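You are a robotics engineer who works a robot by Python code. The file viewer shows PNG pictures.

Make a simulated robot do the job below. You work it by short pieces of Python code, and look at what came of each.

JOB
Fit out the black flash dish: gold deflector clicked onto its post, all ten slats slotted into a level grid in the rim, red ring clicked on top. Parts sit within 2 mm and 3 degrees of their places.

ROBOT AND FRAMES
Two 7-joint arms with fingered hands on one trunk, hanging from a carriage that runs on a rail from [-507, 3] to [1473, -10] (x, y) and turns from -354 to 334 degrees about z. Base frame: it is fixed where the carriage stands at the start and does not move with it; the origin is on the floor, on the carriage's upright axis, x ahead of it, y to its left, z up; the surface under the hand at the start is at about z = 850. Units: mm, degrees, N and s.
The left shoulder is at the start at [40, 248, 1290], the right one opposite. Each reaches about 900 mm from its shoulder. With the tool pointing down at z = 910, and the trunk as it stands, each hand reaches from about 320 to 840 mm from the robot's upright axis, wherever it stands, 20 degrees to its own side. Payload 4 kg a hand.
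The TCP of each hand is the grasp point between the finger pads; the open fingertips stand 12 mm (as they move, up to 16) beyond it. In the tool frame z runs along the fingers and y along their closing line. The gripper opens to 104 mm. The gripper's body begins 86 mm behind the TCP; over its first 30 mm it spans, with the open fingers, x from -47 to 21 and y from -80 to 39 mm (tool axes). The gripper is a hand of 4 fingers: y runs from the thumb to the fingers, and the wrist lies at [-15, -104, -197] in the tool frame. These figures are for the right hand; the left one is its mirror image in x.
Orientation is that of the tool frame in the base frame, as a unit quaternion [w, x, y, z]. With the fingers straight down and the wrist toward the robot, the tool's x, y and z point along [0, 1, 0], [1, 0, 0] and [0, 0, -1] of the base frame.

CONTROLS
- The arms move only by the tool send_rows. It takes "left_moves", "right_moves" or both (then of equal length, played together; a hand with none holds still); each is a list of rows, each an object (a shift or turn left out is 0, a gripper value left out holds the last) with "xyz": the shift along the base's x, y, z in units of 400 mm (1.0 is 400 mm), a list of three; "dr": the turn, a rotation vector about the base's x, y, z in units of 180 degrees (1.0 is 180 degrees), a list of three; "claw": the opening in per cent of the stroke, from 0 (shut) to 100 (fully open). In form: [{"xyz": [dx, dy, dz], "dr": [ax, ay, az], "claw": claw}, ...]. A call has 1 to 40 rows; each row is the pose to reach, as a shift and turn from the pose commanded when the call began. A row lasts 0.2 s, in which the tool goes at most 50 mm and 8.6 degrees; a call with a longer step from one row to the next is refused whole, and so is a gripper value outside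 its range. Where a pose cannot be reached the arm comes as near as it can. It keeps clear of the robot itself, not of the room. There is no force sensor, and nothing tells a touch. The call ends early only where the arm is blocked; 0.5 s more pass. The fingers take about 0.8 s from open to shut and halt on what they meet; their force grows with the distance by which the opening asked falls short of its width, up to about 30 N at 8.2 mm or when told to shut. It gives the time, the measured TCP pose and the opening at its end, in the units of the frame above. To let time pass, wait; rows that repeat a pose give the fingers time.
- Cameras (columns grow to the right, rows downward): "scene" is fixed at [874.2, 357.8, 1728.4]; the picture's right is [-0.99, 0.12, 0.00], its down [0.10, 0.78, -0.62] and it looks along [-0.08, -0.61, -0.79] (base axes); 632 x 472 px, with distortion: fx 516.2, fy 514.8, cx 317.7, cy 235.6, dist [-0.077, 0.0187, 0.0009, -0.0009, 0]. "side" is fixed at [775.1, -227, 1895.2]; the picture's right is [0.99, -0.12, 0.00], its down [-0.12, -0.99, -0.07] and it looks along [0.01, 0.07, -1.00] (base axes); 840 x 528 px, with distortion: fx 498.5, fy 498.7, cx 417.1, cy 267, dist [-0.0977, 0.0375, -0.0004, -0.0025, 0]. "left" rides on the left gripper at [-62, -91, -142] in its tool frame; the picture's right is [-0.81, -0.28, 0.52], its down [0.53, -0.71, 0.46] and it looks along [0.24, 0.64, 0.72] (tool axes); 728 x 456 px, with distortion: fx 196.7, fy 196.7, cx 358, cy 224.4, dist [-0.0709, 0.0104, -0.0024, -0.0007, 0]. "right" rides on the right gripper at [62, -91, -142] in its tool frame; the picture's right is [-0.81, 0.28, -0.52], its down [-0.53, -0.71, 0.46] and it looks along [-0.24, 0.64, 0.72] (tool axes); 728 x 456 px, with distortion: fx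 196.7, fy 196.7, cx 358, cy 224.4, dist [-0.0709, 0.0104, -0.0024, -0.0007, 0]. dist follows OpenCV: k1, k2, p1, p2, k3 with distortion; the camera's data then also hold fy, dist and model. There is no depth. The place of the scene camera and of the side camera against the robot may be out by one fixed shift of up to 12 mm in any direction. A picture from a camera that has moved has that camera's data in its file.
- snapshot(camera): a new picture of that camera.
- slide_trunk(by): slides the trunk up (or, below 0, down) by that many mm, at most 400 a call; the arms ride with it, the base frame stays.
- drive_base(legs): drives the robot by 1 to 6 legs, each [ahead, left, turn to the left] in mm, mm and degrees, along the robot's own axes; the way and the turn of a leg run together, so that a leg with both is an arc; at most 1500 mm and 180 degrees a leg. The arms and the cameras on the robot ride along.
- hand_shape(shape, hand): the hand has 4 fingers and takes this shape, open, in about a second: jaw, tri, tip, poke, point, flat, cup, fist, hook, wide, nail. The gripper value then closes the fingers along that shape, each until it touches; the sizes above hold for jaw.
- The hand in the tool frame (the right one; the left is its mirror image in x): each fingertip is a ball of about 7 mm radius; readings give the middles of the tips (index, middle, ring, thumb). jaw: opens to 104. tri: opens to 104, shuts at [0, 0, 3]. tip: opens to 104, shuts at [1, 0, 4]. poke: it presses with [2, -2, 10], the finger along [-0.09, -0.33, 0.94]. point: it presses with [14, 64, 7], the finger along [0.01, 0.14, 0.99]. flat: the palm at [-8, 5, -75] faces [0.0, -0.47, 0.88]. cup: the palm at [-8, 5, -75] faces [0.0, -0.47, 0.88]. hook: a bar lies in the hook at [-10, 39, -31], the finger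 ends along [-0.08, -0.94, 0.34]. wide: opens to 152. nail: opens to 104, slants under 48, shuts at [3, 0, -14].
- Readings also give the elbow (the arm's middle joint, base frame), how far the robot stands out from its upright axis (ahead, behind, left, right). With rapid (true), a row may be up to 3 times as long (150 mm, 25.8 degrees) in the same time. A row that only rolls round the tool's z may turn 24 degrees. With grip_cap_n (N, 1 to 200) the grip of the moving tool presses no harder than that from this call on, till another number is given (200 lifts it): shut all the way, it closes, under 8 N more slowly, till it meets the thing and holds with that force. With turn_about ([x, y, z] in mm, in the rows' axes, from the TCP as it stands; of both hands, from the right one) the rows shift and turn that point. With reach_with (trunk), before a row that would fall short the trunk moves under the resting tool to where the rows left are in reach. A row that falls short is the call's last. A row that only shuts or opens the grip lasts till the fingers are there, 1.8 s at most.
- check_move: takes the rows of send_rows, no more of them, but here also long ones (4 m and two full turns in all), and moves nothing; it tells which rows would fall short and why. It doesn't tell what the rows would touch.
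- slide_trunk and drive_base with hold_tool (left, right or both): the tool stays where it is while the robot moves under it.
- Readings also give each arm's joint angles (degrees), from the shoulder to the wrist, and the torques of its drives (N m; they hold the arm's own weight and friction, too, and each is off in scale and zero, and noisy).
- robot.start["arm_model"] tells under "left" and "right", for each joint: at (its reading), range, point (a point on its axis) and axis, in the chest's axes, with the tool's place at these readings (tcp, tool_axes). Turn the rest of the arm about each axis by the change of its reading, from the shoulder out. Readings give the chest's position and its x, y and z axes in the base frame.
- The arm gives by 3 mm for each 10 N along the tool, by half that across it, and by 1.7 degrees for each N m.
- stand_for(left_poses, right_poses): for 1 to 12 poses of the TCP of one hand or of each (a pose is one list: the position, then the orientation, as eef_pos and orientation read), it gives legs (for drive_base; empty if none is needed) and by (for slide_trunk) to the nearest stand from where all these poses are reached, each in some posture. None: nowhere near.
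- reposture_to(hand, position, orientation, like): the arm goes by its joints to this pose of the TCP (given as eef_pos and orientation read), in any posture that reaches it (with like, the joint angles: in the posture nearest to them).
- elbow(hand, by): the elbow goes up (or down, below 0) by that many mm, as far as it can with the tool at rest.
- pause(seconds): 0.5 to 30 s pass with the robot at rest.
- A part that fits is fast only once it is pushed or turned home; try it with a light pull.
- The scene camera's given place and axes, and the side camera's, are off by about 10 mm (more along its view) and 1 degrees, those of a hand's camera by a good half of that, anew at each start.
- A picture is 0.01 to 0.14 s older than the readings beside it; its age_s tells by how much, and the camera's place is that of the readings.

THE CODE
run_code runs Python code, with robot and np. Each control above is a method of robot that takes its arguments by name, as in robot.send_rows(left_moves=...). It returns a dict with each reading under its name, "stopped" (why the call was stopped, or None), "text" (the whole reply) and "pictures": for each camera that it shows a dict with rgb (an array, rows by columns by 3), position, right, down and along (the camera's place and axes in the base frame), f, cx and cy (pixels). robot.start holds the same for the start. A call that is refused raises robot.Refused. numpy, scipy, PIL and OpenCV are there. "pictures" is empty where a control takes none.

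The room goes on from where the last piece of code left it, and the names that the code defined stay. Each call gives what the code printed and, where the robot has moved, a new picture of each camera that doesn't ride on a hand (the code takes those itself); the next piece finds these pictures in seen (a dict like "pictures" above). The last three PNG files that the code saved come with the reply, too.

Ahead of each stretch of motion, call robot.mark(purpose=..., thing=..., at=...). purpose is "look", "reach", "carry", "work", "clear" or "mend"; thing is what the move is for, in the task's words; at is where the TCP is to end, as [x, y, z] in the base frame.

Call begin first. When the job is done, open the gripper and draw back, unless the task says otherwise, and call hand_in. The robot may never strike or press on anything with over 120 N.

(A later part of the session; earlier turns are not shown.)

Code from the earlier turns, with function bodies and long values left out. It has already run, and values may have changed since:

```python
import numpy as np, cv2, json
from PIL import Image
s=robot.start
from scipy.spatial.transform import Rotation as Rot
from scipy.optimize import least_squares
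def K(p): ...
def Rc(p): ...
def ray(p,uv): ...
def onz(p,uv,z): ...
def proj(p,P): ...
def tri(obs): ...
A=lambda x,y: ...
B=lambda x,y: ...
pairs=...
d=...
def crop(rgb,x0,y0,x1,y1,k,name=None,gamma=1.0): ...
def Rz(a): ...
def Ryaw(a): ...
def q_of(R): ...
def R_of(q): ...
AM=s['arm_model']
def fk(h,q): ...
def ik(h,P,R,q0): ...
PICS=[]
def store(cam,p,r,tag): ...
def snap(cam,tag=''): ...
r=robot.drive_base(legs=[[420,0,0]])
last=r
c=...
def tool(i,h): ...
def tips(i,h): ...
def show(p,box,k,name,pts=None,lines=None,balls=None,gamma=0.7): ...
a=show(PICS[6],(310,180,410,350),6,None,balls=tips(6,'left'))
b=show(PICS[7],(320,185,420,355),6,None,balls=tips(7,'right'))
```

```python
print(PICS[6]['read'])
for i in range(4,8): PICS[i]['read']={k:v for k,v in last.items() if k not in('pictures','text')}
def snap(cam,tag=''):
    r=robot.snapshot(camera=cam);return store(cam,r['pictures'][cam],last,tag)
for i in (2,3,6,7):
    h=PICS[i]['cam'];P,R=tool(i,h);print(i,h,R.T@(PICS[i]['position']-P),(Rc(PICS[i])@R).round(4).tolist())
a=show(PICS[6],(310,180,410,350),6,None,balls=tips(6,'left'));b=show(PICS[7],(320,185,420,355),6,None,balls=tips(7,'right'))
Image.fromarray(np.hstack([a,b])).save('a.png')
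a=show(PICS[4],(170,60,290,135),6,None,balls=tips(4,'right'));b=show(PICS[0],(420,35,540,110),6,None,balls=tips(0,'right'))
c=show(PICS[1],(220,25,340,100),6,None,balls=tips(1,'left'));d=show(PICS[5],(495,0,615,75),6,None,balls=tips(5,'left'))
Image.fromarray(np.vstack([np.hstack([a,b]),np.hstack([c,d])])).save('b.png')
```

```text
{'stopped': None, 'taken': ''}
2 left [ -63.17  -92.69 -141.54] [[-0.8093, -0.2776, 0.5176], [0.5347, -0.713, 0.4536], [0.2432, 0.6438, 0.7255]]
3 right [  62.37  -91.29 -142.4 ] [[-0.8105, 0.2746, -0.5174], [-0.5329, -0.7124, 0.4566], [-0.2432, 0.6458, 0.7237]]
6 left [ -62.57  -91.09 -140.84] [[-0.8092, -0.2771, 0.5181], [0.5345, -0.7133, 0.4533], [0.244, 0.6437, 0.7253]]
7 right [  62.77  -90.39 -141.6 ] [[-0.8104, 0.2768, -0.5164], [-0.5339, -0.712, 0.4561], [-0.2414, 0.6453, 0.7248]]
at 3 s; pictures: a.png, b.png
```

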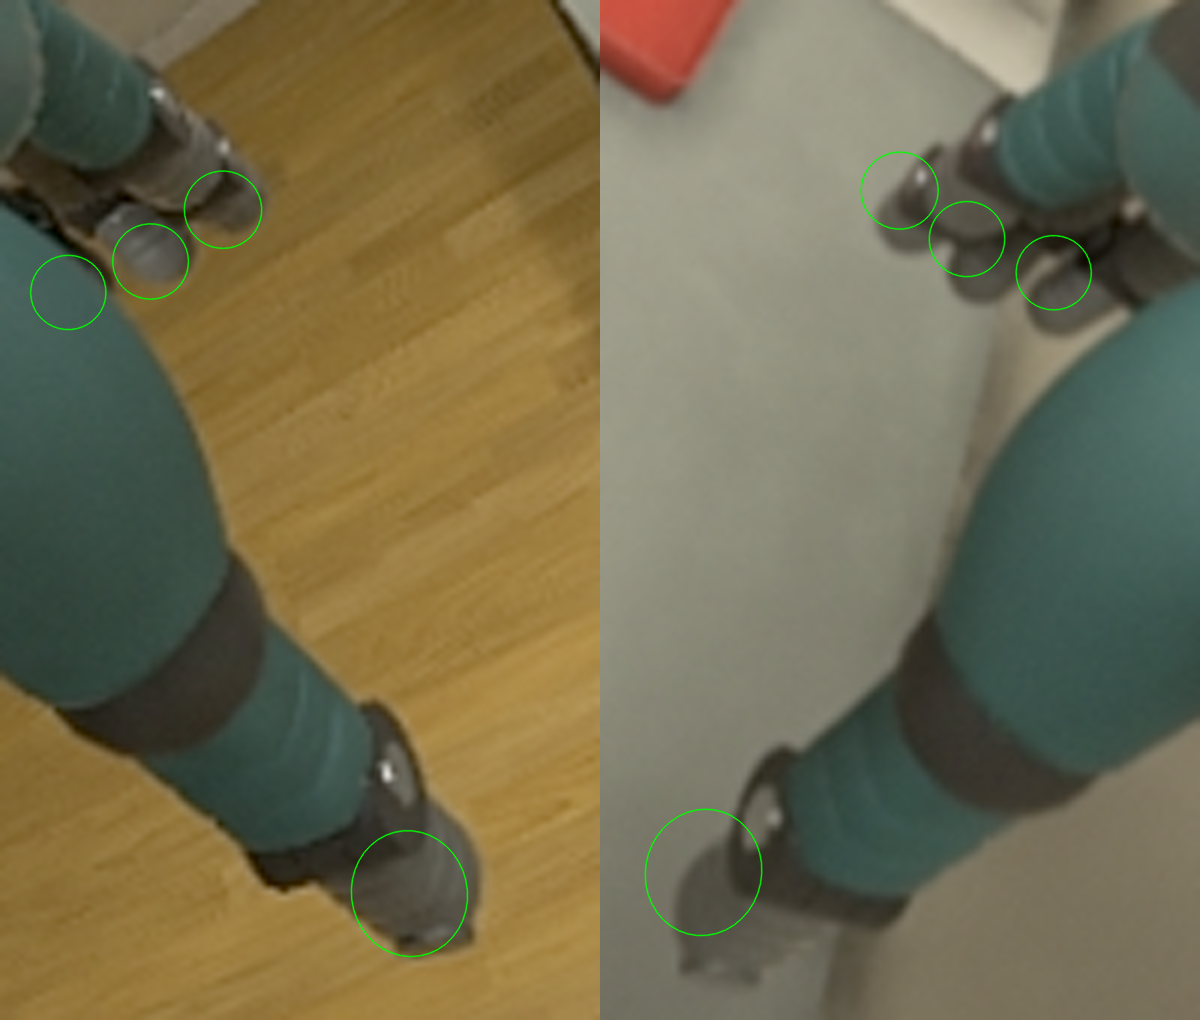

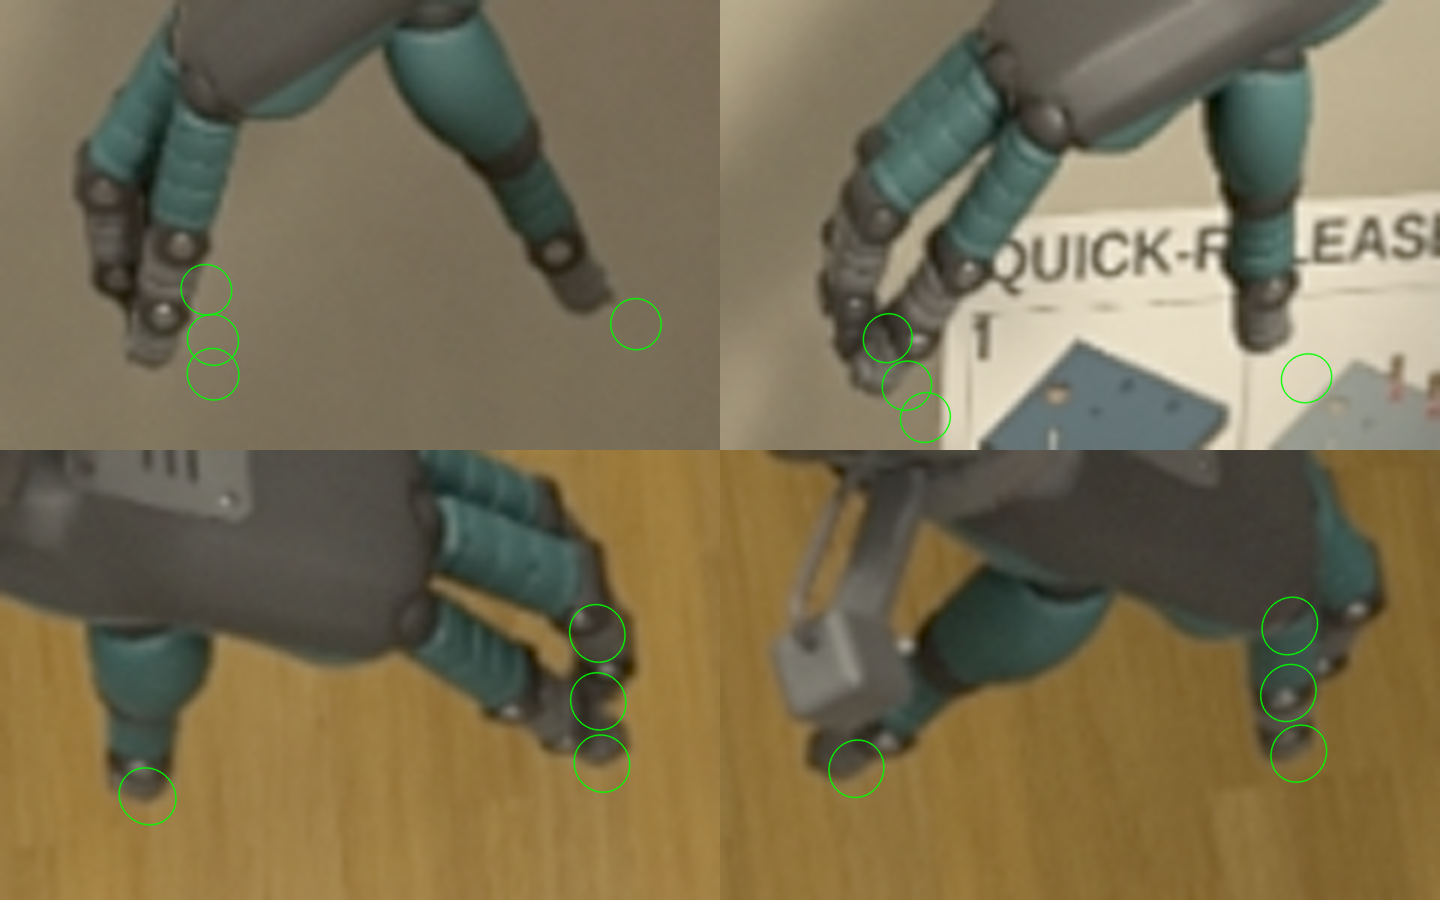

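```python
def Z(x0,y0,k): return lambda x,y:(x0+(x+.5)/k-.5,y0+(y+.5)/k-.5)
# nominal mounts
CM={'left':(np.array([-62.4,-91.2,-141.6]),None),'right':(np.array([62.4,-91.2,-141.6]),None)}
Ml=np.array([[-0.8098,-0.2766,0.5174],[0.534,-0.7127,0.4549],[0.243,0.6447,0.7249]]);u,_,v=np.linalg.svd(Ml);Ml=u@v
Mr=Ml.copy();Mr[0,1:]*=-1;Mr[1:,0]*=-1
CM={'left':(np.array([-62.4,-91.2,-141.6]),Ml),'right':(np.array([62.4,-91.2,-141.6]),Mr)}
def toolest(i):
    p=PICS[i];h=p['cam'];P,R=tool(i,h);c,M=CM[h]
    R2=Rc(p).T@M;Rm=Rot.from_matrix([R,R2]).mean().as_matrix()
    P2=np.array(p['position'])-Rm@c
    return (P+P2)/2,Rm
CAL={c:np.zeros(6) for c in ['scene','side','left','right']}
def camof(i,cal=None,dp=None,intool=False):
    p=PICS[i];h=p['cam'];cal=CAL if cal is None else cal;d=cal[h];q={k:p[k] for k in('f','cx','cy','fy','dist','rgb')}
    dR=Rot.from_rotvec(np.radians(d[3:])).as_matrix()
    if h in CM:
        if 'TP' not in p: p['TP']=toolest(i)
        P,R=p['TP']
        if dp is None: dp=p.get('dp')
        if dp is not None: P=P+dp[:3];R=Rot.from_rotvec(np.radians(dp[3:])).as_matrix()@R
        if intool: P=np.zeros(3);R=np.eye(3)
        c,M=CM[h];q['position']=P+R@(c+d[:3]);A_=dR@M@R.T
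    else:
        q['position']=np.array(p['position'])+d[:3];A_=dR@Rc(p)
    q['right'],q['down'],q['along']=A_;return q
OBS=[] # (pic,name,uv,sigma)
for k,(a,b) in pairs.items():
    if k in('ring','rim','rackLc','rackRc','post'):continue
    OBS+=[(0,k,a,.4),(1,k,b,.4)]
def add(i,z,d,sg=.4):
    for k,v in d.items(): OBS.append((i,k,z(*v),sg))
def sl(side,vals): return {f's{side}{k}':v for k,v in zip([-2,-1,0,1,2],vals) if v is not None}
add(1,Z(432,182,10),{**sl('+y',[(207,287),(331,176),(463,131),(601,147),(749,231)]),**sl('+x',[(782,745),(862,599),(876,459),(828,325),(712,201)]),**sl('-y',[(265,768),(413,852),(552,868),(686,820),(810,705)]),**sl('-x',[None,(183,665),(140,534),(155,395),(238,250)]),'post':(475,533)},.3)
add(0,Z(195,255,10),{**sl('-y',[(851,233),(697,162),(547,149),(403,193),(259,300)]),**sl('+x',[(293,266),(185,406),(151,541),(187,672),(305,800)]),**sl('-x',[(816,209),(936,325),(985,449),(968,584),(868,736)]),**sl('+y',[(902,704),(753,826),(595,875),(434,862),(277,774)]),'post':(598,638)},.3)
add(6,Z(445,140,5),{**sl('+x',[(973,510),(797,507),(686,537),(615,599),(579,703)]),**sl('-y',[None,None,(1345,627),(1131,545),(919,503)]),**sl('+y',[None,(768,977),(655,889),(595,789),(592,672)]),**sl('-x',[None,None,None,(1213,1125),(930,1053)]),'post':(850,796),'defl':(731,108),
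 'L1a':(60,325),'L1b':(251,547),'L2a':(133,280),'L2b':(341,497),'L3a':(236,259),'L3b':(397,409),'L4a':(284,187),'L4b':(530,394),'L5a':(394,162),'L5b':(583,300),'rLa':(64,404),'rLb':(170,530),'rLc':(597,291),'rLd':(440,176)})
add(7,Z(100,140,6),{**sl('+y',[(100,686),(130,564),(209,477),(318,424),(460,398)]),**sl('+x',[None,(714,500),(649,442),(554,408),(419,401)]),**sl('-y',[(466,880),(610,826),(700,753),(745,668),None]),**sl('-x',[(513,866),(348,882),(221,848),(132,770),(103,651)]),'post':(488,686),'defl':(1240,513),
 'L1a':(827,70),'L1b':(593,243),'L2a':(903,120),'L2b':(686,303),'L3a':(951,199),'L3b':(811,325),'L4a':(1052,222),'L4b':(866,414),'L5a':(1105,292),'L5b':(980,440),'rLa':(748,108),'rLb':(608,210),'rLc':(1027,465),'rLd':(1122,349)})
add(2,Z(380,90,6),{'R1a':(498,733),'R1b':(660,922),'R2a':(549,635),'R2b':(824,925),'R3a':(683,621),'R3b':(876,806),'R4a':(741,535),'R4b':(1040,783),'R5a':(821,465),'R5b':(1176,733),'rRa':(472,797),'rRb':(600,952),'rRc':(1120,660),'rRd':(926,523),
 'L1a':(64,247),'L1b':(160,355),'L2a':(113,205),'L2b':(218,315),'L3a':(183,182),'L3b':(260,255),'L4a':(222,131),'L4b':(333,217),'L5a':(291,101),'L5b':(382,170),'defl':(503,42),'post':(447,380)})
add(3,Z(190,95,7),{'R1a':(289,428),'R1b':(88,577),'R2a':(424,455),'R2b':(140,690),'R3a':(473,549),'R3b':(299,706),'R4a':(589,581),'R4b':(364,808),'R5a':(684,627),'R5b':(455,888),'rRa':(229,450),'rRb':(65,568),'rRc':(552,872),'rRd':(668,736),'L1a':(829,55),'L2a':(885,98),'L3a':(925,152),'L4a':(995,180),'L5a':(1036,231),'defl':(1141,398)})
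add(7,Z(0,0,2),{'R2a':(142,631),'R3a':(160,691),'R4a':(245,685),'R5a':(304,698),'rRd':(299,750)},.8)
add(1,B.__call__ if False else (lambda x,y:B(x,y)),{'rRb':(133,160),'rRa':(281,147),'rRd':(320,502),'rRc':(169,517),'rLb':(933,80),'rLa':(1076,66),'rLd':(1124,413),'rLc':(980,429)})
TIPO=[(6,'left',0,Z(310,180,6)(227,193)),(6,'left',1,Z(310,180,6)(152,248)),(6,'left',3,Z(310,180,6)(420,880)),
(7,'right',0,Z(320,185,6)(315,215)),(7,'right',1,Z(320,185,6)(378,265)),(7,'right',2,Z(320,185,6)(460,298)),(7,'right',3,Z(320,185,6)(130,912)),
(4,'right',0,Z(170,60,6)(151,342)),(4,'right',3,Z(170,60,6)(582,288)),(0,'right',0,Z(420,35,6)(155,367)),(0,'right',3,Z(420,35,6)(542,328)),
(1,'left',0,Z(220,25,6)(600,288)),(1,'left',3,Z(220,25,6)(143,323)),(5,'left',0,Z(495,0,6)(562,280)),(5,'left',3,Z(495,0,6)(116,298))]
G={'dx':923.,'dy':-107.,'dz':925.,'dyaw':0.,'p':26.,'e0':70.,'e1':65.,'e2':46.,'postz':880.,'fx':1130.,'fy':-274.,'fz':865.,'sz':875.,'rz':858.,'L0':140.,'L1':130.,'L2':92.,
   'Lx':1134.,'Ly':-98.,'Rx':714.,'Ry':-98.,'sp':37.,'ryaw':0.,'rw':75.,'rl':185.}
SL={'L1':1,'L2':1,'L3':2,'L4':1,'L5':2,'R1':2,'R2':0,'R3':2,'R4':1,'R5':0}
def pt(n,g):
    if n=='post':return np.array([g['dx'],g['dy'],g['postz']])
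    if n=='defl':return np.array([g['fx'],g['fy'],g['fz']])
    if n[0]=='s':
        k=int(n[3:]);e=g['e%d'%abs(k)]*(1 if n[1]=='+' else -1);v=[e,k*g['p'],0] if n[2]=='x' else [k*g['p'],e,0]
        return Rz(g['dyaw'])@v+[g['dx'],g['dy'],g['dz']]
    if n[0]=='r':
        sx,sy={'a':(1,1),'b':(-1,1),'c':(-1,-1),'d':(1,-1)}[n[2]]
        return Rz(g['ryaw'])@[sx*g['rw']/2,sy*g['rl']/2,0]+[g[n[1]+'x'],g[n[1]+'y'],g['rz']]
    j=int(n[1]);L=g['L%d'%SL[n[:2]]]*{'a':.5,'b':-.5,'m':0}[n[2]]
    return Rz(g['ryaw'])@[L,(3-j)*g['sp'],0]+[g[n[0]+'x'],g[n[0]+'y'],g['sz']]
def bundle(verbose=True):
    global G
    keys=list(G);cams=list(CAL);hp=sorted({o[0] for o in OBS if PICS[o[0]]['cam'] in CM})
    x0=np.r_[[G[k] for k in keys],np.concatenate([CAL[c] for c in cams]),np.zeros(6*len(hp))]
    byp={}
    for o in OBS: byp.setdefault(o[0],[]).append(o)
    def un(x):
        g=dict(zip(keys,x));n=len(keys);cal={c:x[n+6*j:n+6*j+6] for j,c in enumerate(cams)};n+=24
        return g,cal,{i:x[n+6*j:n+6*j+6] for j,i in enumerate(hp)}
    def f(x,rep=False):
        g,cal,dp=un(x);out=[];P={n:pt(n,g) for n in {o[1] for o in OBS}}
        for i,os_ in byp.items():
            e=proj(camof(i,cal,dp.get(i)),[P[o[1]] for o in os_]).reshape(-1,2)-np.array([o[2] for o in os_])
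            if rep: print(i,PICS[i]['cam'],'rms',np.sqrt((e**2).mean()).round(2),[(o[1],d.round(1).tolist()) for o,d in zip(os_,e) if np.abs(d).max()>1])
            out.append((e/np.array([o[3] for o in os_])[:,None]).ravel())
        for i,h,j,uv in TIPO:
            e=(proj(camof(i,cal,intool=True),PICS[i]['read'][h+'_fingertips'][j]) if PICS[i]['cam']==h else proj(camof(i,cal),tips(i,h)[j]))-uv
            if rep: print('tip',i,j,e,end='; ')
            out.append(e/1.0)
        for c in cams: out.append(cal[c]/(np.array([4,4,4,.6,.6,.6]) if c in CM else np.array([12,12,12,1,1,1])))
        for i in hp: out.append(dp[i]/np.array([.4,.4,.4,.08,.08,.08]))
        return np.concatenate(out)
    r=least_squares(f,x0,loss='soft_l1',f_scale=2,x_scale='jac')
    g,cal,dp=un(r.x);G={k:float(v) for k,v in g.items()};CAL.update(cal)
    for i in hp: PICS[i]['dp']=dp[i]
    sg=np.sqrt(np.diag(np.linalg.pinv(r.jac.T@r.jac)))
    if verbose:
        f(r.x,True);print();print({k:(round(G[k],2),round(float(s_),2)) for k,s_ in zip(keys,sg)})
        for j,c in enumerate(cams): print(c,CAL[c],sg[len(keys)+6*j:len(keys)+6*j+6])
bundle()
```

```text
0 scene rms 0.25 []
1 side rms 0.32 [('L2b', [2.0, -0.2]), ('L5b', [1.1, -0.3])]
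6 left rms 0.45 [('s+y-1', [1.6, 1.4]), ('s+y2', [-1.6, -0.2])]
7 right rms 0.41 []
2 left rms 0.56 [('L1b', [-1.1, -1.4]), ('L2b', [-0.9, -1.7]), ('L3b', [-0.6, -1.2]), ('L5b', [-0.6, -1.2]), ('post', [0.3, 1.1])]
3 right rms 0.27 []
tip 6 0 [0.36 1.47]; tip 6 1 [0.9  0.82]; tip 6 3 [-1.39 -1.4 ]; tip 7 0 [-0.26  1.02]; tip 7 1 [0.23 0.46]; tip 7 2 [0.75 0.4 ]; tip 7 3 [-0.22 -1.78]; tip 4 0 [ 0.44 -0.74]; tip 4 3 [-0.14 -0.83]; tip 0 0 [ 0.72 -0.03]; tip 0 3 [ 0.02 -0.61]; tip 1 0 [-1.03 -0.21]; tip 1 3 [-0.36 -0.84]; tip 5 0 [-0.55  0.58]; tip 5 3 [ 0.77 -0.18]; 
{'dx': (922.18, 0.63), 'dy': (-110.98, 0.56), 'dz': (930.63, 1.03), 'dyaw': (-0.46, 0.09), 'p': (26.97, 0.07), 'e0': (73.31, 0.19), 'e1': (67.33, 0.15), 'e2': (47.57, 0.14), 'postz': (878.8, 1.33), 'fx': (1131.03, 1.15), 'fy': (-282.78, 1.02), 'fz': (866.21, 1.56), 'sz': (879.81, 1.09), 'rz': (861.67, 1.19), 'L0': (145.87, 0.46), 'L1': (134.03, 0.41), 'L2': (95.12, 0.35), 'Lx': (1136.79, 0.95), 'Ly': (-102.88, 0.72), 'Rx': (708.18, 0.57), 'Ry': (-99.91, 0.62), 'sp': (37.97, 0.09), 'ryaw': (-0.55, 0.09), 'rw': (78.84, 0.42), 'rl': (187.81, 0.49)}
scene [-3.47 -3.29 -5.21  0.65 -0.6  -0.62] [2.1  2.71 1.95 0.19 0.13 0.07]
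side [ -3.67 -10.65   2.72  -0.19  -0.4    0.03] [2.29 3.29 1.21 0.2  0.14 0.08]
left [ 0.05 -1.92 -0.92  0.25  0.16  0.12] [0.95 0.72 0.91 0.1  0.13 0.12]
right [ 7.19  3.5  -4.89  0.51  0.21 -0.04] [0.92 0.69 0.84 0.1  0.13 0.12]
at 3 s; pictures: none, as the robot has not moved
```

```python
def circ(c,r,z,n=80):
    t=np.linspace(0,2*np.pi,n);return np.c_[c[0]+r*np.cos(t),c[1]+r*np.sin(t),np.full(n,z)]
D=np.array([G['dx'],G['dy']])
def fitcirc(obs,c0,r0,z0,fixc=True):
    def f(x):
        c=c0 if fixc else x[2:4]
        return np.concatenate([np.linalg.norm(onz(camof(i),uv,x[1]).reshape(-1,3)[:,:2]-c,axis=1)-x[0] for i,uv in obs])
    r=least_squares(f,[r0,z0]+([] if fixc else list(c0)));return r.x,np.sqrt((r.fun**2).mean())
z6=Z(445,140,5);z7=Z(100,140,6);z1=Z(432,182,10);z0=Z(195,255,10);z2=Z(380,90,6)
L=lambda z,a:[z(*p) for p in a]
print('floor',fitcirc([(6,L(z6,[(645,765),(700,870),(920,955),(1060,850),(900,685),(760,668)])),(7,L(z7,[(328,720),(480,828),(640,680),(500,578)])),(1,L(z1,[(268,545),(470,338),(668,535),(470,742)])),(0,L(z0,[(378,680),(640,474),(828,640)]))],D,38,870))
print('collar',fitcirc([(6,L(z6,[(789,790),(885,804),(822,762),(850,834)])),(7,L(z7,[(459,695),(532,690),(497,661),(492,722)])),(1,L(z1,[(426,538),(515,538),(470,494),(470,583)])),(0,L(z0,[(555,660),(650,655),(602,610),(603,707)]))],D,8,872))
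print('outer',fitcirc([(6,L(z6,[(551,680),(850,479),(1100,510),(1400,615),(700,950),(1400,1186)])),(7,L(z7,[(60,675),(450,378),(778,600),(390,912)])),(1,L(z1,[(108,490),(510,98),(912,500),(510,895)])),(0,L(z0,[(117,540),(590,122),(1027,510),(560,912)]))],D,77,930))
print('innerbottom',fitcirc([(6,L(z6,[(1100,602),(1300,735),(900,552),(750,556)])),(7,L(z7,[(165,680),(260,510),(400,455),(600,465)])),(0,L(z0,[(620,250),(480,272),(290,385),(850,332)]))],D,66,910))
print('defl',fitcirc([(6,L(z6,[(646,118),(814,108),(735,64),(722,168)])),(7,L(z7,[(1188,512),(1293,520),(1238,465),(1240,567)])),(1,[B(1022,583),B(1114,583),B(1068,537),B(1068,630)]),(0,[A(222,324),A(320,316),A(275,277),A(268,364)]),(2,L(z2,[(457,55),(548,30),(520,9),(485,84)]))],[1131,-283],23,866,False))
print('ring out',fitcirc([(1,[B(183,767),B(517,767),B(350,599),B(350,935)]),(0,[A(844,175),A(1163,170),A(1000,48),A(1005,297)]),(3,L(Z(190,95,7),[(760,880),(920,739),(1141,950),(985,1110)]))],[750,-330],86,860,False))
print('ring in',fitcirc([(1,[B(219,767),B(481,767),B(350,636),B(350,898)]),(0,[A(879,172),A(1128,170),A(1003,76),A(1003,268)]),(3,L(Z(190,95,7),[(806,890),(920,778),(1104,950),(985,1070)]))],[750,-330],68,860,False))
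a=show(camof(2),(450,85,480,110),20,None);b=show(camof(3),(338,140,368,165),20,None);c=show(camof(6),(568,148,613,178),13,None);d=show(camof(0),(133,245,163,275),13,None)
W=np.zeros((900,1200,3),np.uint8);W[:500,:600]=a;W[:500,600:]=b;W[500:890,:585]=c;W[500:890,600:990]=d
Image.fromarray(W).save('a.png')
a=show(camof(2),(438,140,470,165),20,None);b=show(camof(0),(240,308,272,333),20,None)
Image.fromarray(np.hstack([a,b])).save('b.png')
```

```text
floor (array([ 41.79, 866.92]), np.float64(0.9610499543359685))
collar (array([  9.7 , 870.54]), np.float64(0.5885346581664739))
outer (array([ 79.16, 931.24]), np.float64(0.7563062036285657))
innerbottom (array([ 67.45, 906.94]), np.float64(1.4191132991375581))
defl (array([  25.91,  863.05, 1132.06, -282.81]), np.float64(2.2061763944379433))
ring out (array([  85.81,  863.08,  747.05, -331.86]), np.float64(0.46151884895314915))
ring in (array([  67.16,  860.89,  746.91, -332.34]), np.float64(0.634445702349717))
at 3 s; pictures: a.png, b.png
```

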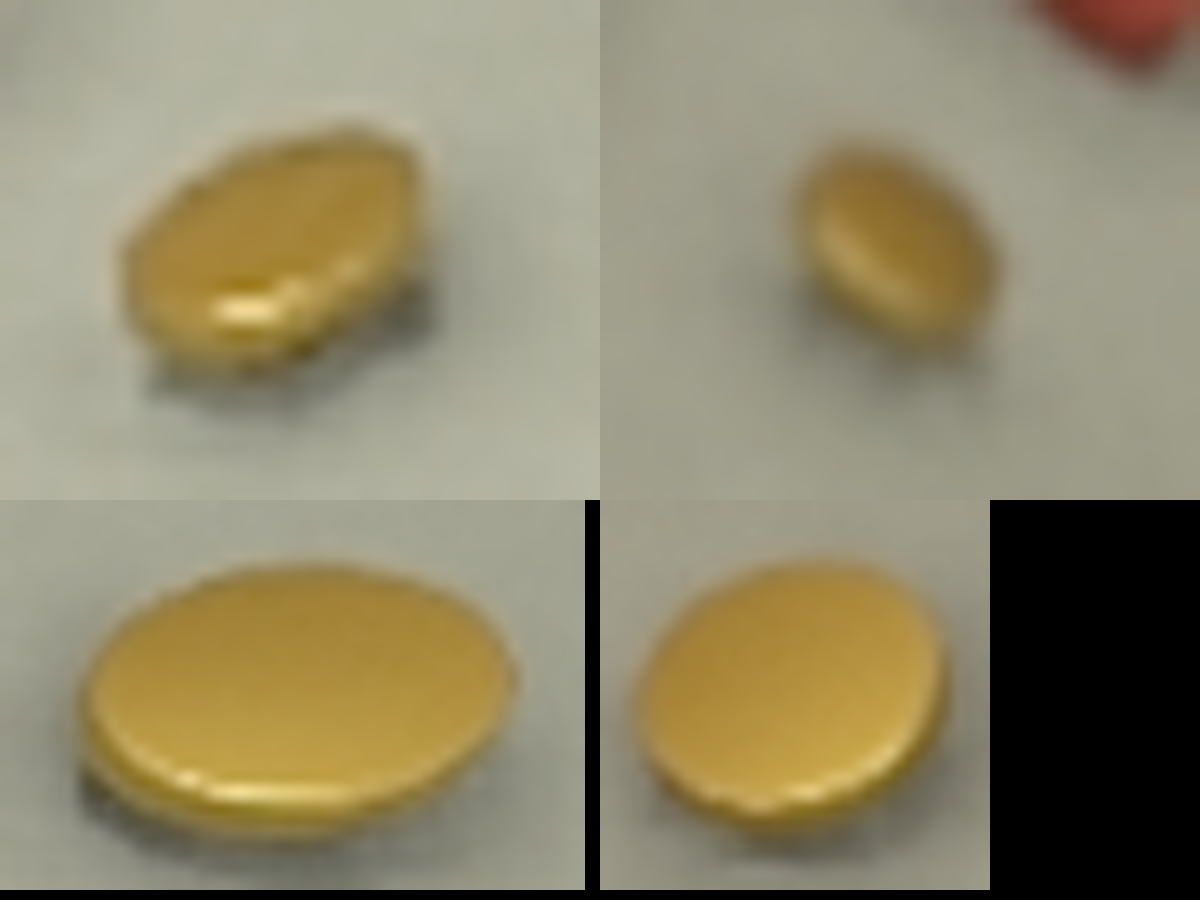

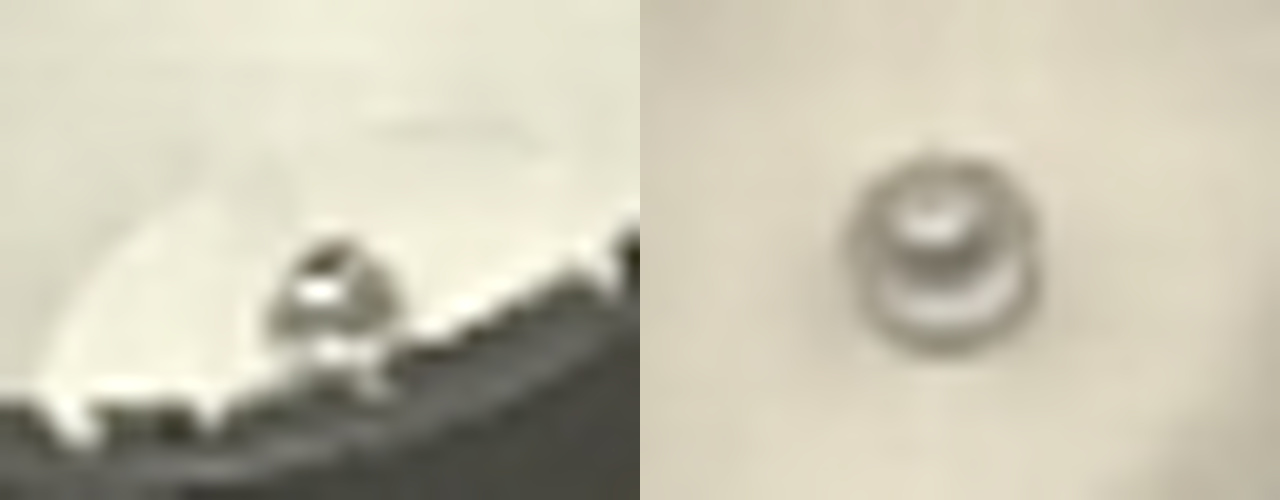

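```python
from scipy.spatial.transform import Slerp
CMD={'left':[np.array([1033.2,136.0,1169.2]),Ryaw(0)],'right':[np.array([919.5,-335.5,1181.4]),Ryaw(0)]}
LOG=[]
def path(h,wps,step=40.,rstep=8.0,ease=True,blend=0.):
    """wps: list of (P,R|None,claw|None). One flowing path through them."""
    P0,R0_=CMD[h];Ps=[P0];Rs=[R0_];Cs=[None]
    for P,R,c in wps: Ps.append(np.array(P,float));Rs.append(Rs[-1] if R is None else R);Cs.append(c)
    cost=[max(np.linalg.norm(Ps[i+1]-Ps[i])/step,np.degrees(Rot.from_matrix(Rs[i+1]@Rs[i].T).magnitude())/rstep,1e-3) for i in range(len(wps))]
    S=np.r_[0,np.cumsum(cost)];tot=S[-1]
    if ease and tot>1.5:
        n=int(np.ceil(tot+1));w=np.ones(n);w[0]=.5;w[-1]=.5;u=np.cumsum(w)/w.sum()*tot
    else:
        n=max(1,int(np.ceil(tot-1e-6)));u=np.arange(1,n+1)/n*tot
    sl_=Slerp(S,Rot.from_matrix(np.array(Rs)));out=[];PA=np.array(Ps)
    at=lambda t:np.array([np.interp(t,S,PA[:,k]) for k in range(3)])
    for t in u:
        t=min(t,tot);b=min(blend,t,tot-t)
        P=np.mean([at(t+d) for d in np.linspace(-b,b,9)],0) if b>0 else at(t)
        seg=min(np.searchsorted(S,t-1e-9),len(wps));out.append((P,sl_(t).as_matrix(),Cs[max(seg,1)]))
    return out
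def rows(h,pl):
    P0,R0_=CMD[h];o=[]
    for P,R,c in pl:
        d={'xyz':[float(v) for v in (np.array(P)-P0)/400],'dr':[float(v) for v in Rot.from_matrix(R@R0_.T).as_rotvec()/np.pi]}
        if c is not None:d['claw']=float(c)
        o.append(d)
    return o
def report(h):
    r=last;P=np.array(r[h+'_eef_pos']);R=R_of(r[h+'_orientation'])
    print(h,'t',r['clock'],'stop',r['stopped'],'cmd',CMD[h][0],'err',P-CMD[h][0],'rot',np.degrees(Rot.from_matrix(R@CMD[h][1].T).as_rotvec()),'w',r[h+'_grip_width'])
    print('   tips',r[h+'_fingertips'],'q',r[h+'_joint angles'],'tq',r[h+'_joint torques'],'elb',r[h+'_elbow'])
def play(pls,**kw):
    global last
    n=max(len(v) for v in pls.values());pls={h:list(v)+[v[-1]]*(n-len(v)) for h,v in pls.items()}
    r=robot.send_rows(**{h+'_moves':rows(h,v) for h,v in pls.items()},**kw);last=r
    for h,v in pls.items(): CMD[h]=[np.array(v[-1][0],float),v[-1][1]];report(h);LOG.append((h,CMD[h][0].copy(),CMD[h][1].copy(),{k:x for k,x in r.items() if k not in('pictures',)}))
    if r['stopped']: print(r['text'])
    return r
def go(h,wps,step=40.,rstep=8.,ease=True,blend=0.,**kw): return play({h:path(h,wps,step,rstep,ease,blend)},**kw)
def chk(h,wps,**kw): print(robot.check_move(**{h+'_moves':rows(h,path(h,wps,**kw))})['text'])
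def claw(w): return w/104*100
chk('right',[([1133,-281,950],None,None),([1133,-281,866],None,None),([1133,-281,980],None,None),([922,-109,980],None,None),([922,-109,885],None,None)])
robot.mark(purpose='reach',thing='gold deflector',at=[1132,-281,866])
last=robot.hand_shape(shape='tri',hand='right');print(last['text'])
```

```text
right hand would fall short: row 8, 9, 10, 11, 12, 13, 14, 15, 21, 22, 23, 24 (row 8: joint 1, 2 at its end (1 is at the shoulder); short by 12.0 mm and 0.0 degrees; another posture of the arm reaches the last pose; with reach_with the robot looks for a place from which the rows are in reach)
right fingertips at the last pose, as now bent (base frame): [[980.0, -103.0, 882.0], [981.0, -120.0, 881.0], [981.0, -137.0, 885.0], [863.0, -109.0, 883.0]]
clock: 3.9
left_eef_pos: [1033.4, 136.2, 1169.6]
left_orientation: [0.001, 0.707, 0.708, 0.0]
left_grip_width: 103.6
left_shape: jaw
left_fingertips: [[-6.2, 57.7, 3.0], [11.2, 58.2, 3.9], [27.8, 60.2, 0.3], [0.1, -59.2, 1.7]]
left_joint angles: [49.4, 6.3, -19.6, 100.4, 10.6, -109.8, 21.7]
left_joint torques: [17.86, -1.42, 3.08, 4.96, -0.2, 0.75, 0.18]
left_elbow: [727.4, 273.2, 1099.6]
right_eef_pos: [919.6, -335.6, 1181.7]
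right_orientation: [0.0, 0.708, 0.707, 0.0]
right_grip_width: 101.9
right_shape: tri
right_fingertips: [[8.3, 57.9, 3.1], [-8.6, 59.5, 4.2], [-25.1, -6.2, -51.6], [0.0, -60.3, 1.8]]
right_joint angles: [-5.5, 135.8, 2.3, 123.4, 98.6, -33.1, 48.2]
right_joint torques: [10.85, 11.54, 6.15, -4.61, -0.24, 0.73, 0.01]
right_elbow: [517.4, -476.6, 1518.6]
trunk travel left (down, up): [-492.0, 271.0]
robot x, y, heading: [425.2, -3.5, -0.2]
stands out: [685.0, 94.0, 336.0, 555.0]
chest position: [424.8, -2.5, 1289.8]
chest axes: [[1.0, 0.0001, 0.0], [-0.0001, 1.0, 0.0], [0.0, 0.0, 1.0]]
at 4 s; pictures: scene, side
```

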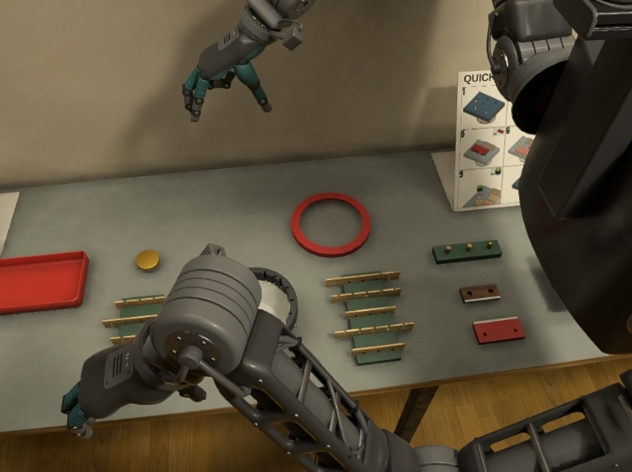

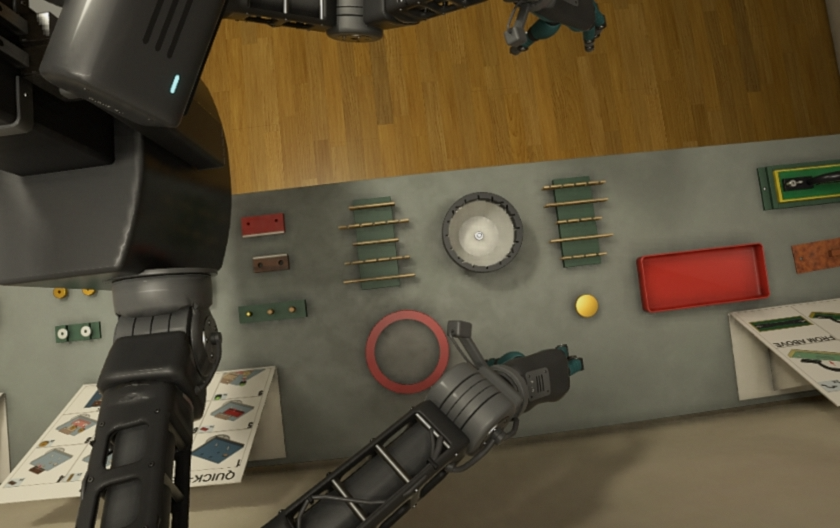

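```python
def swivel_family(h,P,R,chest,q0,n=60):
    rg=np.array(AM[h]['range']);S=np.array(AM[h]['point'][1]);Pc=np.array(P)-chest
    W=Pc+R@(np.array(AM[h]['tool_axes'])@(np.array(AM[h]['point'][5])-AM[h]['tcp']))
    a=(W-S)/np.linalg.norm(W-S);dn=np.array([0,0,-1.])-a*(-a[2]);dn/=np.linalg.norm(dn);out=np.cross(a,dn)*(1 if h=='left' else -1)
    res=[];rng=np.random.default_rng(0)
    for sw in range(-20,181,20):
        e=np.cos(np.radians(sw))*dn+np.sin(np.radians(sw))*out;nrm=np.cross(a,e);best=[]
        def f(q):
            p,r,pts=fk(h,q);v=pts[3]-S;v=v-a*(v@a)
            return np.r_[p-Pc,Rot.from_matrix(r@R.T).as_rotvec()*300,(v/np.linalg.norm(v)-e)*100]
        for t in range(5):
            r=least_squares(f,np.clip(q0,rg[:,0]+1,rg[:,1]-1) if t==0 else rng.uniform(rg[:,0]*.7,rg[:,1]*.7),bounds=(rg[:,0],rg[:,1]),max_nfev=40)
            if np.linalg.norm(r.fun)<1 and not any(np.abs(r.x-b).max()<3 for b in best): best.append(r.x)
        for b in best: print('  sw',sw,b.round(0),'elbow',(fk(h,b)[2][3]+chest).round(0))
ch=np.array(last['chest position'])
for P in ([1133,-281,1000],[1133,-281,866],[922,-109,885]):
    print(P);swivel_family('right',P,Ryaw(0),ch,last['right_joint angles'])
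# wall: junction with the corner seen by both hand cameras
print('corner',tri([(camof(6),Z(0,0,2)(796,60)),(camof(7),Z(0,0,2)(836,222)),(camof(2),Z(0,0,2)(755,56))]))
print('rear',onz(camof(1),[(300,457),(500,433),(700,406)],850),onz(camof(0),[(50,188),(250,166),(420,153)],850))
crop(PICS[1]['rgb'],280,380,600,528,4,'a.png');
```

```text
[1133, -281, 1000]
  sw -20 [ 44.  -9.  19.  75. -11. -79. -16.] elbow [ 708. -208. 1078.]
  sw 0 [ 41.   3.   3.  75.   3. -80.  -4.] elbow [ 702. -270. 1067.]
  sw 20 [  42.   16.  -13.   75. -163.   78. -172.] elbow [ 698. -333. 1078.]
  sw 20 [ 42.  16. -12.  75.  17. -78.   8.] elbow [ 698. -332. 1078.]
  sw 60 [ 57.  37. -50.  75.  43. -66.  29.] elbow [ 704. -428. 1156.]
  sw 80 [ 71.  43. -75.  75.  55. -57.  37.] elbow [ 712. -450. 1215.]
  sw 100 [  89.   43. -103.   75.   67.  -47.   45.] elbow [ 722. -451. 1277.]
  sw 120 [ 104.   38. -128.   75.   79.  -36.   50.] elbow [ 733. -430. 1336.]
Traceback (most recent call last):
  File "code13", line 18, in <module>
    print(P);swivel_family('right',P,Ryaw(0),ch,last['right_joint angles'])
             ~~~~~~~~~~~~~^^^^^^^^^^^^^^^^^^^^^^^^^^^^^^^^^^^^^^^^^^^^^^^^^
  File "code13", line 13, in swivel_family
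    r=least_squares(f,np.clip(q0,rg[:,0]+1,rg[:,1]-1) if t==0 else rng.uniform(rg[:,0]*.7,rg[:,1]*.7),bounds=(rg[:,0],rg[:,1]),max_nfev=40)
ValueError: Initial guess is outside of provided bounds
at 4 s; pictures: none, as the robot has not moved
```

```python
robot.mark(purpose='reach',thing='gold deflector',at=[1131,-283,866])
def drive(dx):
    global last
    c0=np.array(last['chest position']);e0={h:np.array(last[h+'_eef_pos']) for h in CMD}
    last=robot.drive_base(legs=[[dx,0,0]])
    sh=np.mean([np.array(last['chest position'])-c0]+[np.array(last[h+'_eef_pos'])-e0[h] for h in CMD],0);sh[2]=0
    print('shift',sh,last['robot x, y, heading'],last['chest position'],last['chest axes'])
    for h in CMD: CMD[h][0]=CMD[h][0]+sh;report(h)
drive(215)
last=robot.hand_shape(shape='tri',hand='left');report('left')
chk('right',[([1030,-370,1330],None,None)])
chk('left',[([1160,-120,1020],Ryaw(-35),None),([1131,-283,950],Ryaw(-45),None),([1131,-283,866],None,None),([1131,-283,970],None,None),([922,-111,980],None,None),([922,-111,885],None,None)])
```

```text
shift [214.8   -2.33   0.  ] [637.5, -1.2, -0.1] [639.0, -3.9, 1290.2] [[1.0, -0.0019, 0.0001], [0.0019, 1.0, 0.0], [-0.0001, 0.0, 1.0]]
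left t 5.8 stop None cmd [1248.    133.67 1169.2 ] err [ 0.4  -0.57  0.4 ] rot [-0.08 -0.08  0.  ] w 103.7
   tips [[-6.2, 57.7, 3.0], [11.2, 58.2, 3.9], [27.8, 60.2, 0.3], [0.1, -59.2, 1.7]] q [49.4, 6.3, -19.6, 100.4, 10.6, -109.8, 21.7] tq [17.69, -1.22, 3.08, 5.0, -0.21, 0.78, 0.15] elb [945.3, 267.8, 1102.4]
right t 5.8 stop None cmd [1134.3  -337.83 1181.4 ] err [ 0.5  -0.27 -1.4 ] rot [ 0.    0.   -0.16] w 101.9
   tips [[8.3, 57.9, 3.1], [-8.6, 59.5, 4.2], [-25.4, -7.3, -55.6], [0.0, -60.3, 1.8]] q [-5.5, 135.8, 2.3, 123.3, 98.6, -33.1, 48.1] tq [10.86, 11.88, 6.17, -4.6, -0.26, 0.72, 0.01] elb [730.3, -479.7, 1521.2]
left t 6.7 stop None cmd [1248.    133.67 1169.2 ] err [ 0.9  -0.47  0.3 ] rot [-0.08 -0.08  0.  ] w 102.3
   tips [[-9.3, 58.0, 3.1], [9.3, 58.9, 4.3], [25.0, -7.5, -50.7], [0.8, -59.6, 2.3]] q [49.4, 6.3, -19.6, 100.4, 10.6, -109.8, 21.7] tq [17.97, -1.3, 3.0, 4.91, -0.16, 0.77, 0.19] elb [946.1, 271.1, 1101.8]
every row is in reach
right fingertips at the last pose, as now bent (base frame): [[1088.0, -362.0, 1327.0], [1089.0, -379.0, 1326.0], [1023.0, -395.0, 1385.0], [970.0, -370.0, 1328.0]]
every row is in reach
left fingertips at the last pose, as now bent (base frame): [[957.0, -160.0, 882.0], [971.0, -148.0, 881.0], [935.0, -89.0, 936.0], [880.0, -70.0, 883.0]]
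at 7 s; pictures: scene, side
```

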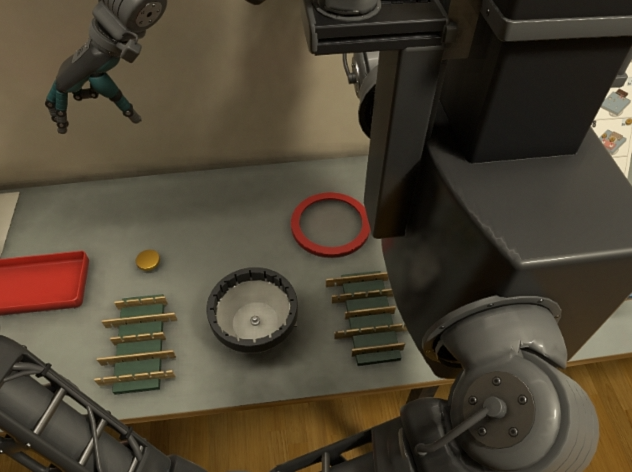

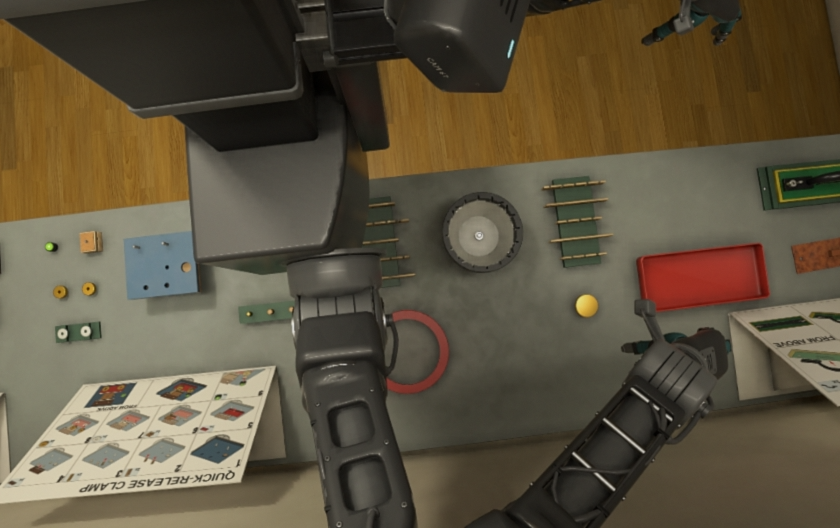

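```python
CMD['left'][0]=CMD['left'][0]+[0.5,-0.4,0.3]
robot.mark(purpose='reach',thing='gold deflector',at=[1131,-283,867])
go('left',[([1145,-200,990],Ryaw(-42),claw(76)),([1131.5,-283,915],Ryaw(-45),claw(76))],blend=1.0)
i=snap('left','pre-defl');print(i)
c=camof(i)
show(c,(0,0,728,456),2,'a.png',lines=[circ([1131.5,-283],24.5,865)],balls=tips(i,'left'),gamma=0.9);
show(c,(310,180,450,320),8,'b.png',lines=[circ([1131.5,-283],24.5,865)],gamma=0.9);
```

```text
left t 10.0 stop None cmd [1131.5 -283.   915. ] err [-0.4 -3.7 -0.6] rot [0.02 0.26 0.03] w 76.8
   tips [[-9.1, 44.3, 3.3], [8.9, 45.1, 3.8], [25.8, -7.9, -56.5], [0.3, -46.5, 3.5]] q [63.3, -15.0, -87.3, 59.8, 41.0, -54.4, 38.3] tq [15.97, -5.83, 6.7, 3.54, -0.36, 0.75, 0.22] elb [951.8, 130.2, 1152.9]
8
at 10 s; pictures: scene, side, a.png, b.png
```

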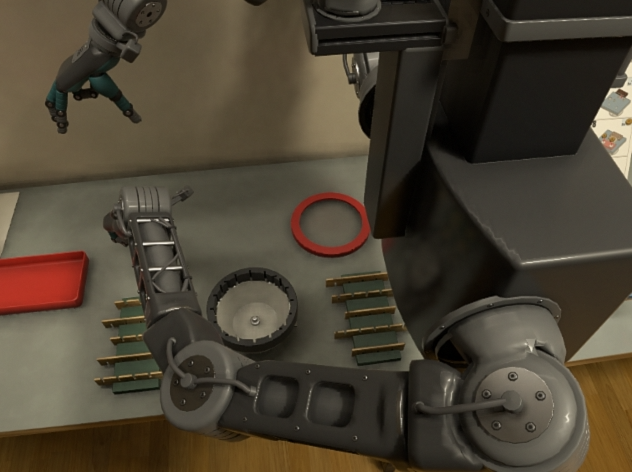

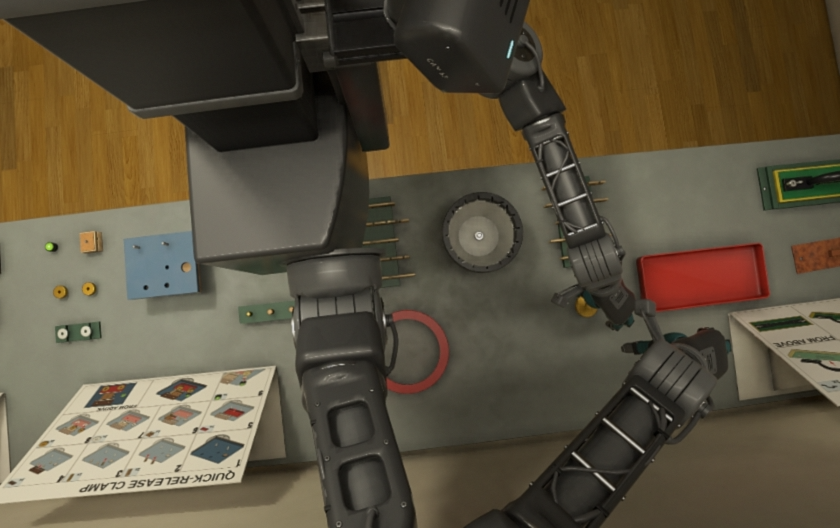

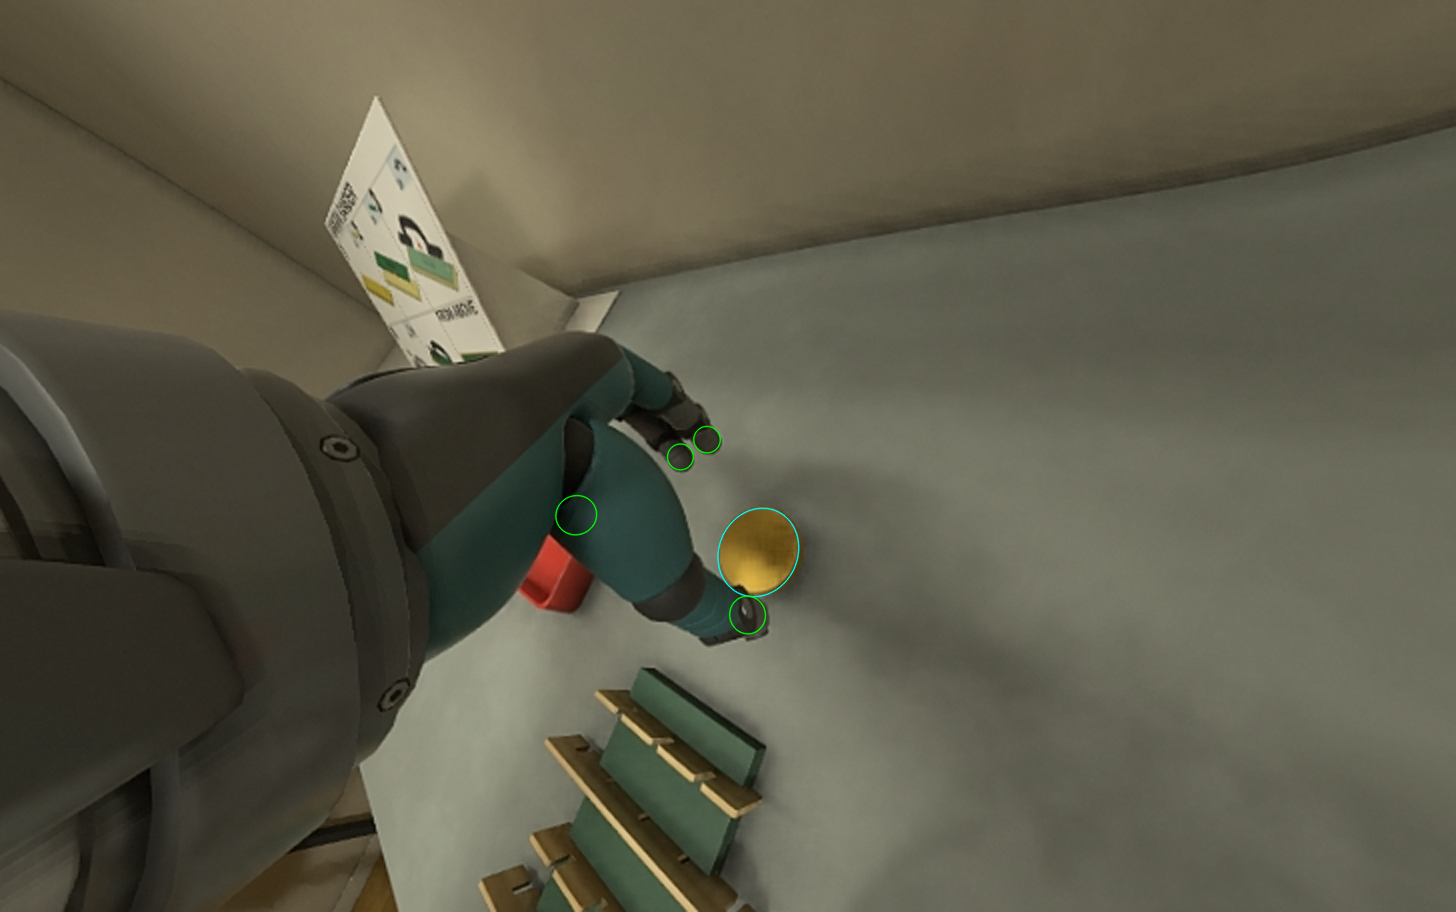

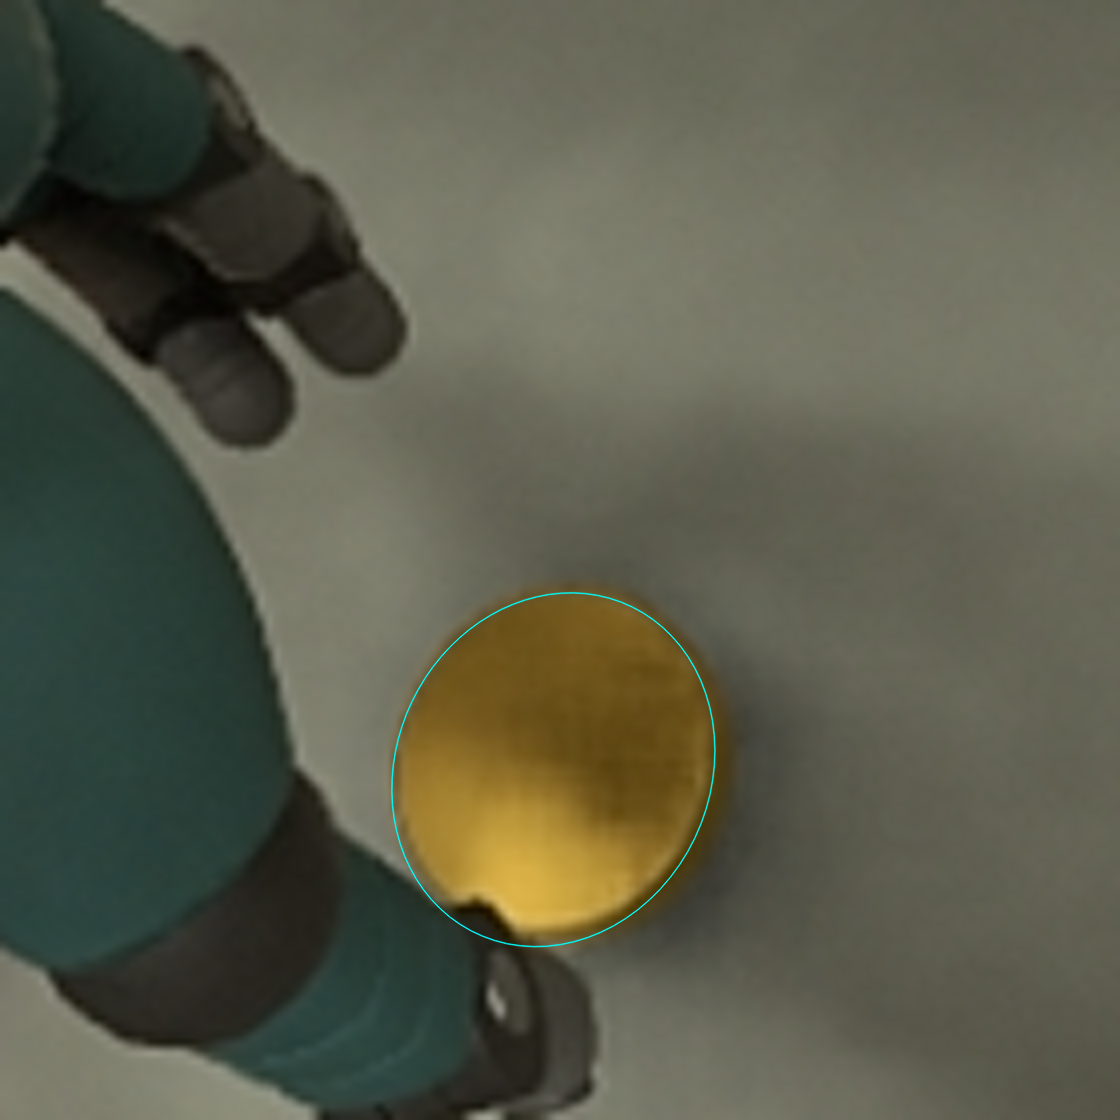

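```python
def campose(i):
    p=PICS[i];c,M=CM[p['cam']];R2=Rc(p).T@M;return np.array(p['position'])-R2@c,R2
P,R=campose(8);print(P,np.degrees(Rot.from_matrix(R@CMD['left'][1].T).as_rotvec()))
j=snap('left','again');P,R=campose(j);print(P,np.degrees(Rot.from_matrix(R@CMD['left'][1].T).as_rotvec()),np.abs(PICS[j]['rgb'].astype(int)-PICS[8]['rgb']).mean())
print(last['text'])
p_,r_,_=fk('left',last['left_joint angles']);CA=np.array(last['chest axes']).T;print('fk',CA@p_+last['chest position'])
show(camof(8),(225,325,395,456),8,'a.png',pts=[pt(n,G) for n in ['L5a','L5b','L4a','L3a','L2a','rLc','rLd']],gamma=0.7);
```

```text
[1130.11 -284.35  913.91] [0.02 0.05 0.04]
[1130.11 -284.35  913.91] [0.02 0.05 0.04] 7.527246602082128
clock: 10.0
left_eef_pos: [1131.1, -286.7, 914.4]
left_orientation: [-0.001, 0.924, 0.383, -0.002]
left_grip_width: 76.8
left_shape: tri
left_fingertips: [[-9.1, 44.3, 3.3], [8.9, 45.1, 3.8], [25.8, -7.9, -56.5], [0.3, -46.5, 3.5]]
left_joint angles: [63.3, -15.0, -87.3, 59.8, 41.0, -54.4, 38.3]
left_joint torques: [15.97, -5.83, 6.7, 3.54, -0.36, 0.75, 0.22]
left_elbow: [951.8, 130.2, 1152.9]
right_eef_pos: [1135.5, -338.0, 1181.4]
right_orientation: [0.0, 0.708, 0.706, 0.0]
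right_grip_width: 101.9
right_shape: tri
right_fingertips: [[8.3, 57.9, 3.1], [-8.6, 59.5, 4.2], [-25.4, -7.3, -55.6], [0.0, -60.3, 1.8]]
right_joint angles: [-5.4, 135.8, 2.3, 123.3, 98.7, -33.2, 48.0]
right_joint torques: [11.12, 10.84, 5.88, -4.42, -0.32, 0.76, 0.04]
right_elbow: [733.3, -477.5, 1519.1]
left joints allow a turn about the tool's z of: [50.0, -30.0]
trunk travel left (down, up): [-492.0, 271.0]
robot x, y, heading: [638.1, -3.5, 0.0]
stands out: [572.0, 94.0, 317.0, 555.0]
chest position: [640.2, -5.3, 1289.4]
chest axes: [[1.0, -0.0019, 0.0], [0.0019, 1.0, -0.0001], [0.0, 0.0001, 1.0]]
fk [1131.18 -286.83  913.45]
at 10 s; pictures: a.png
```

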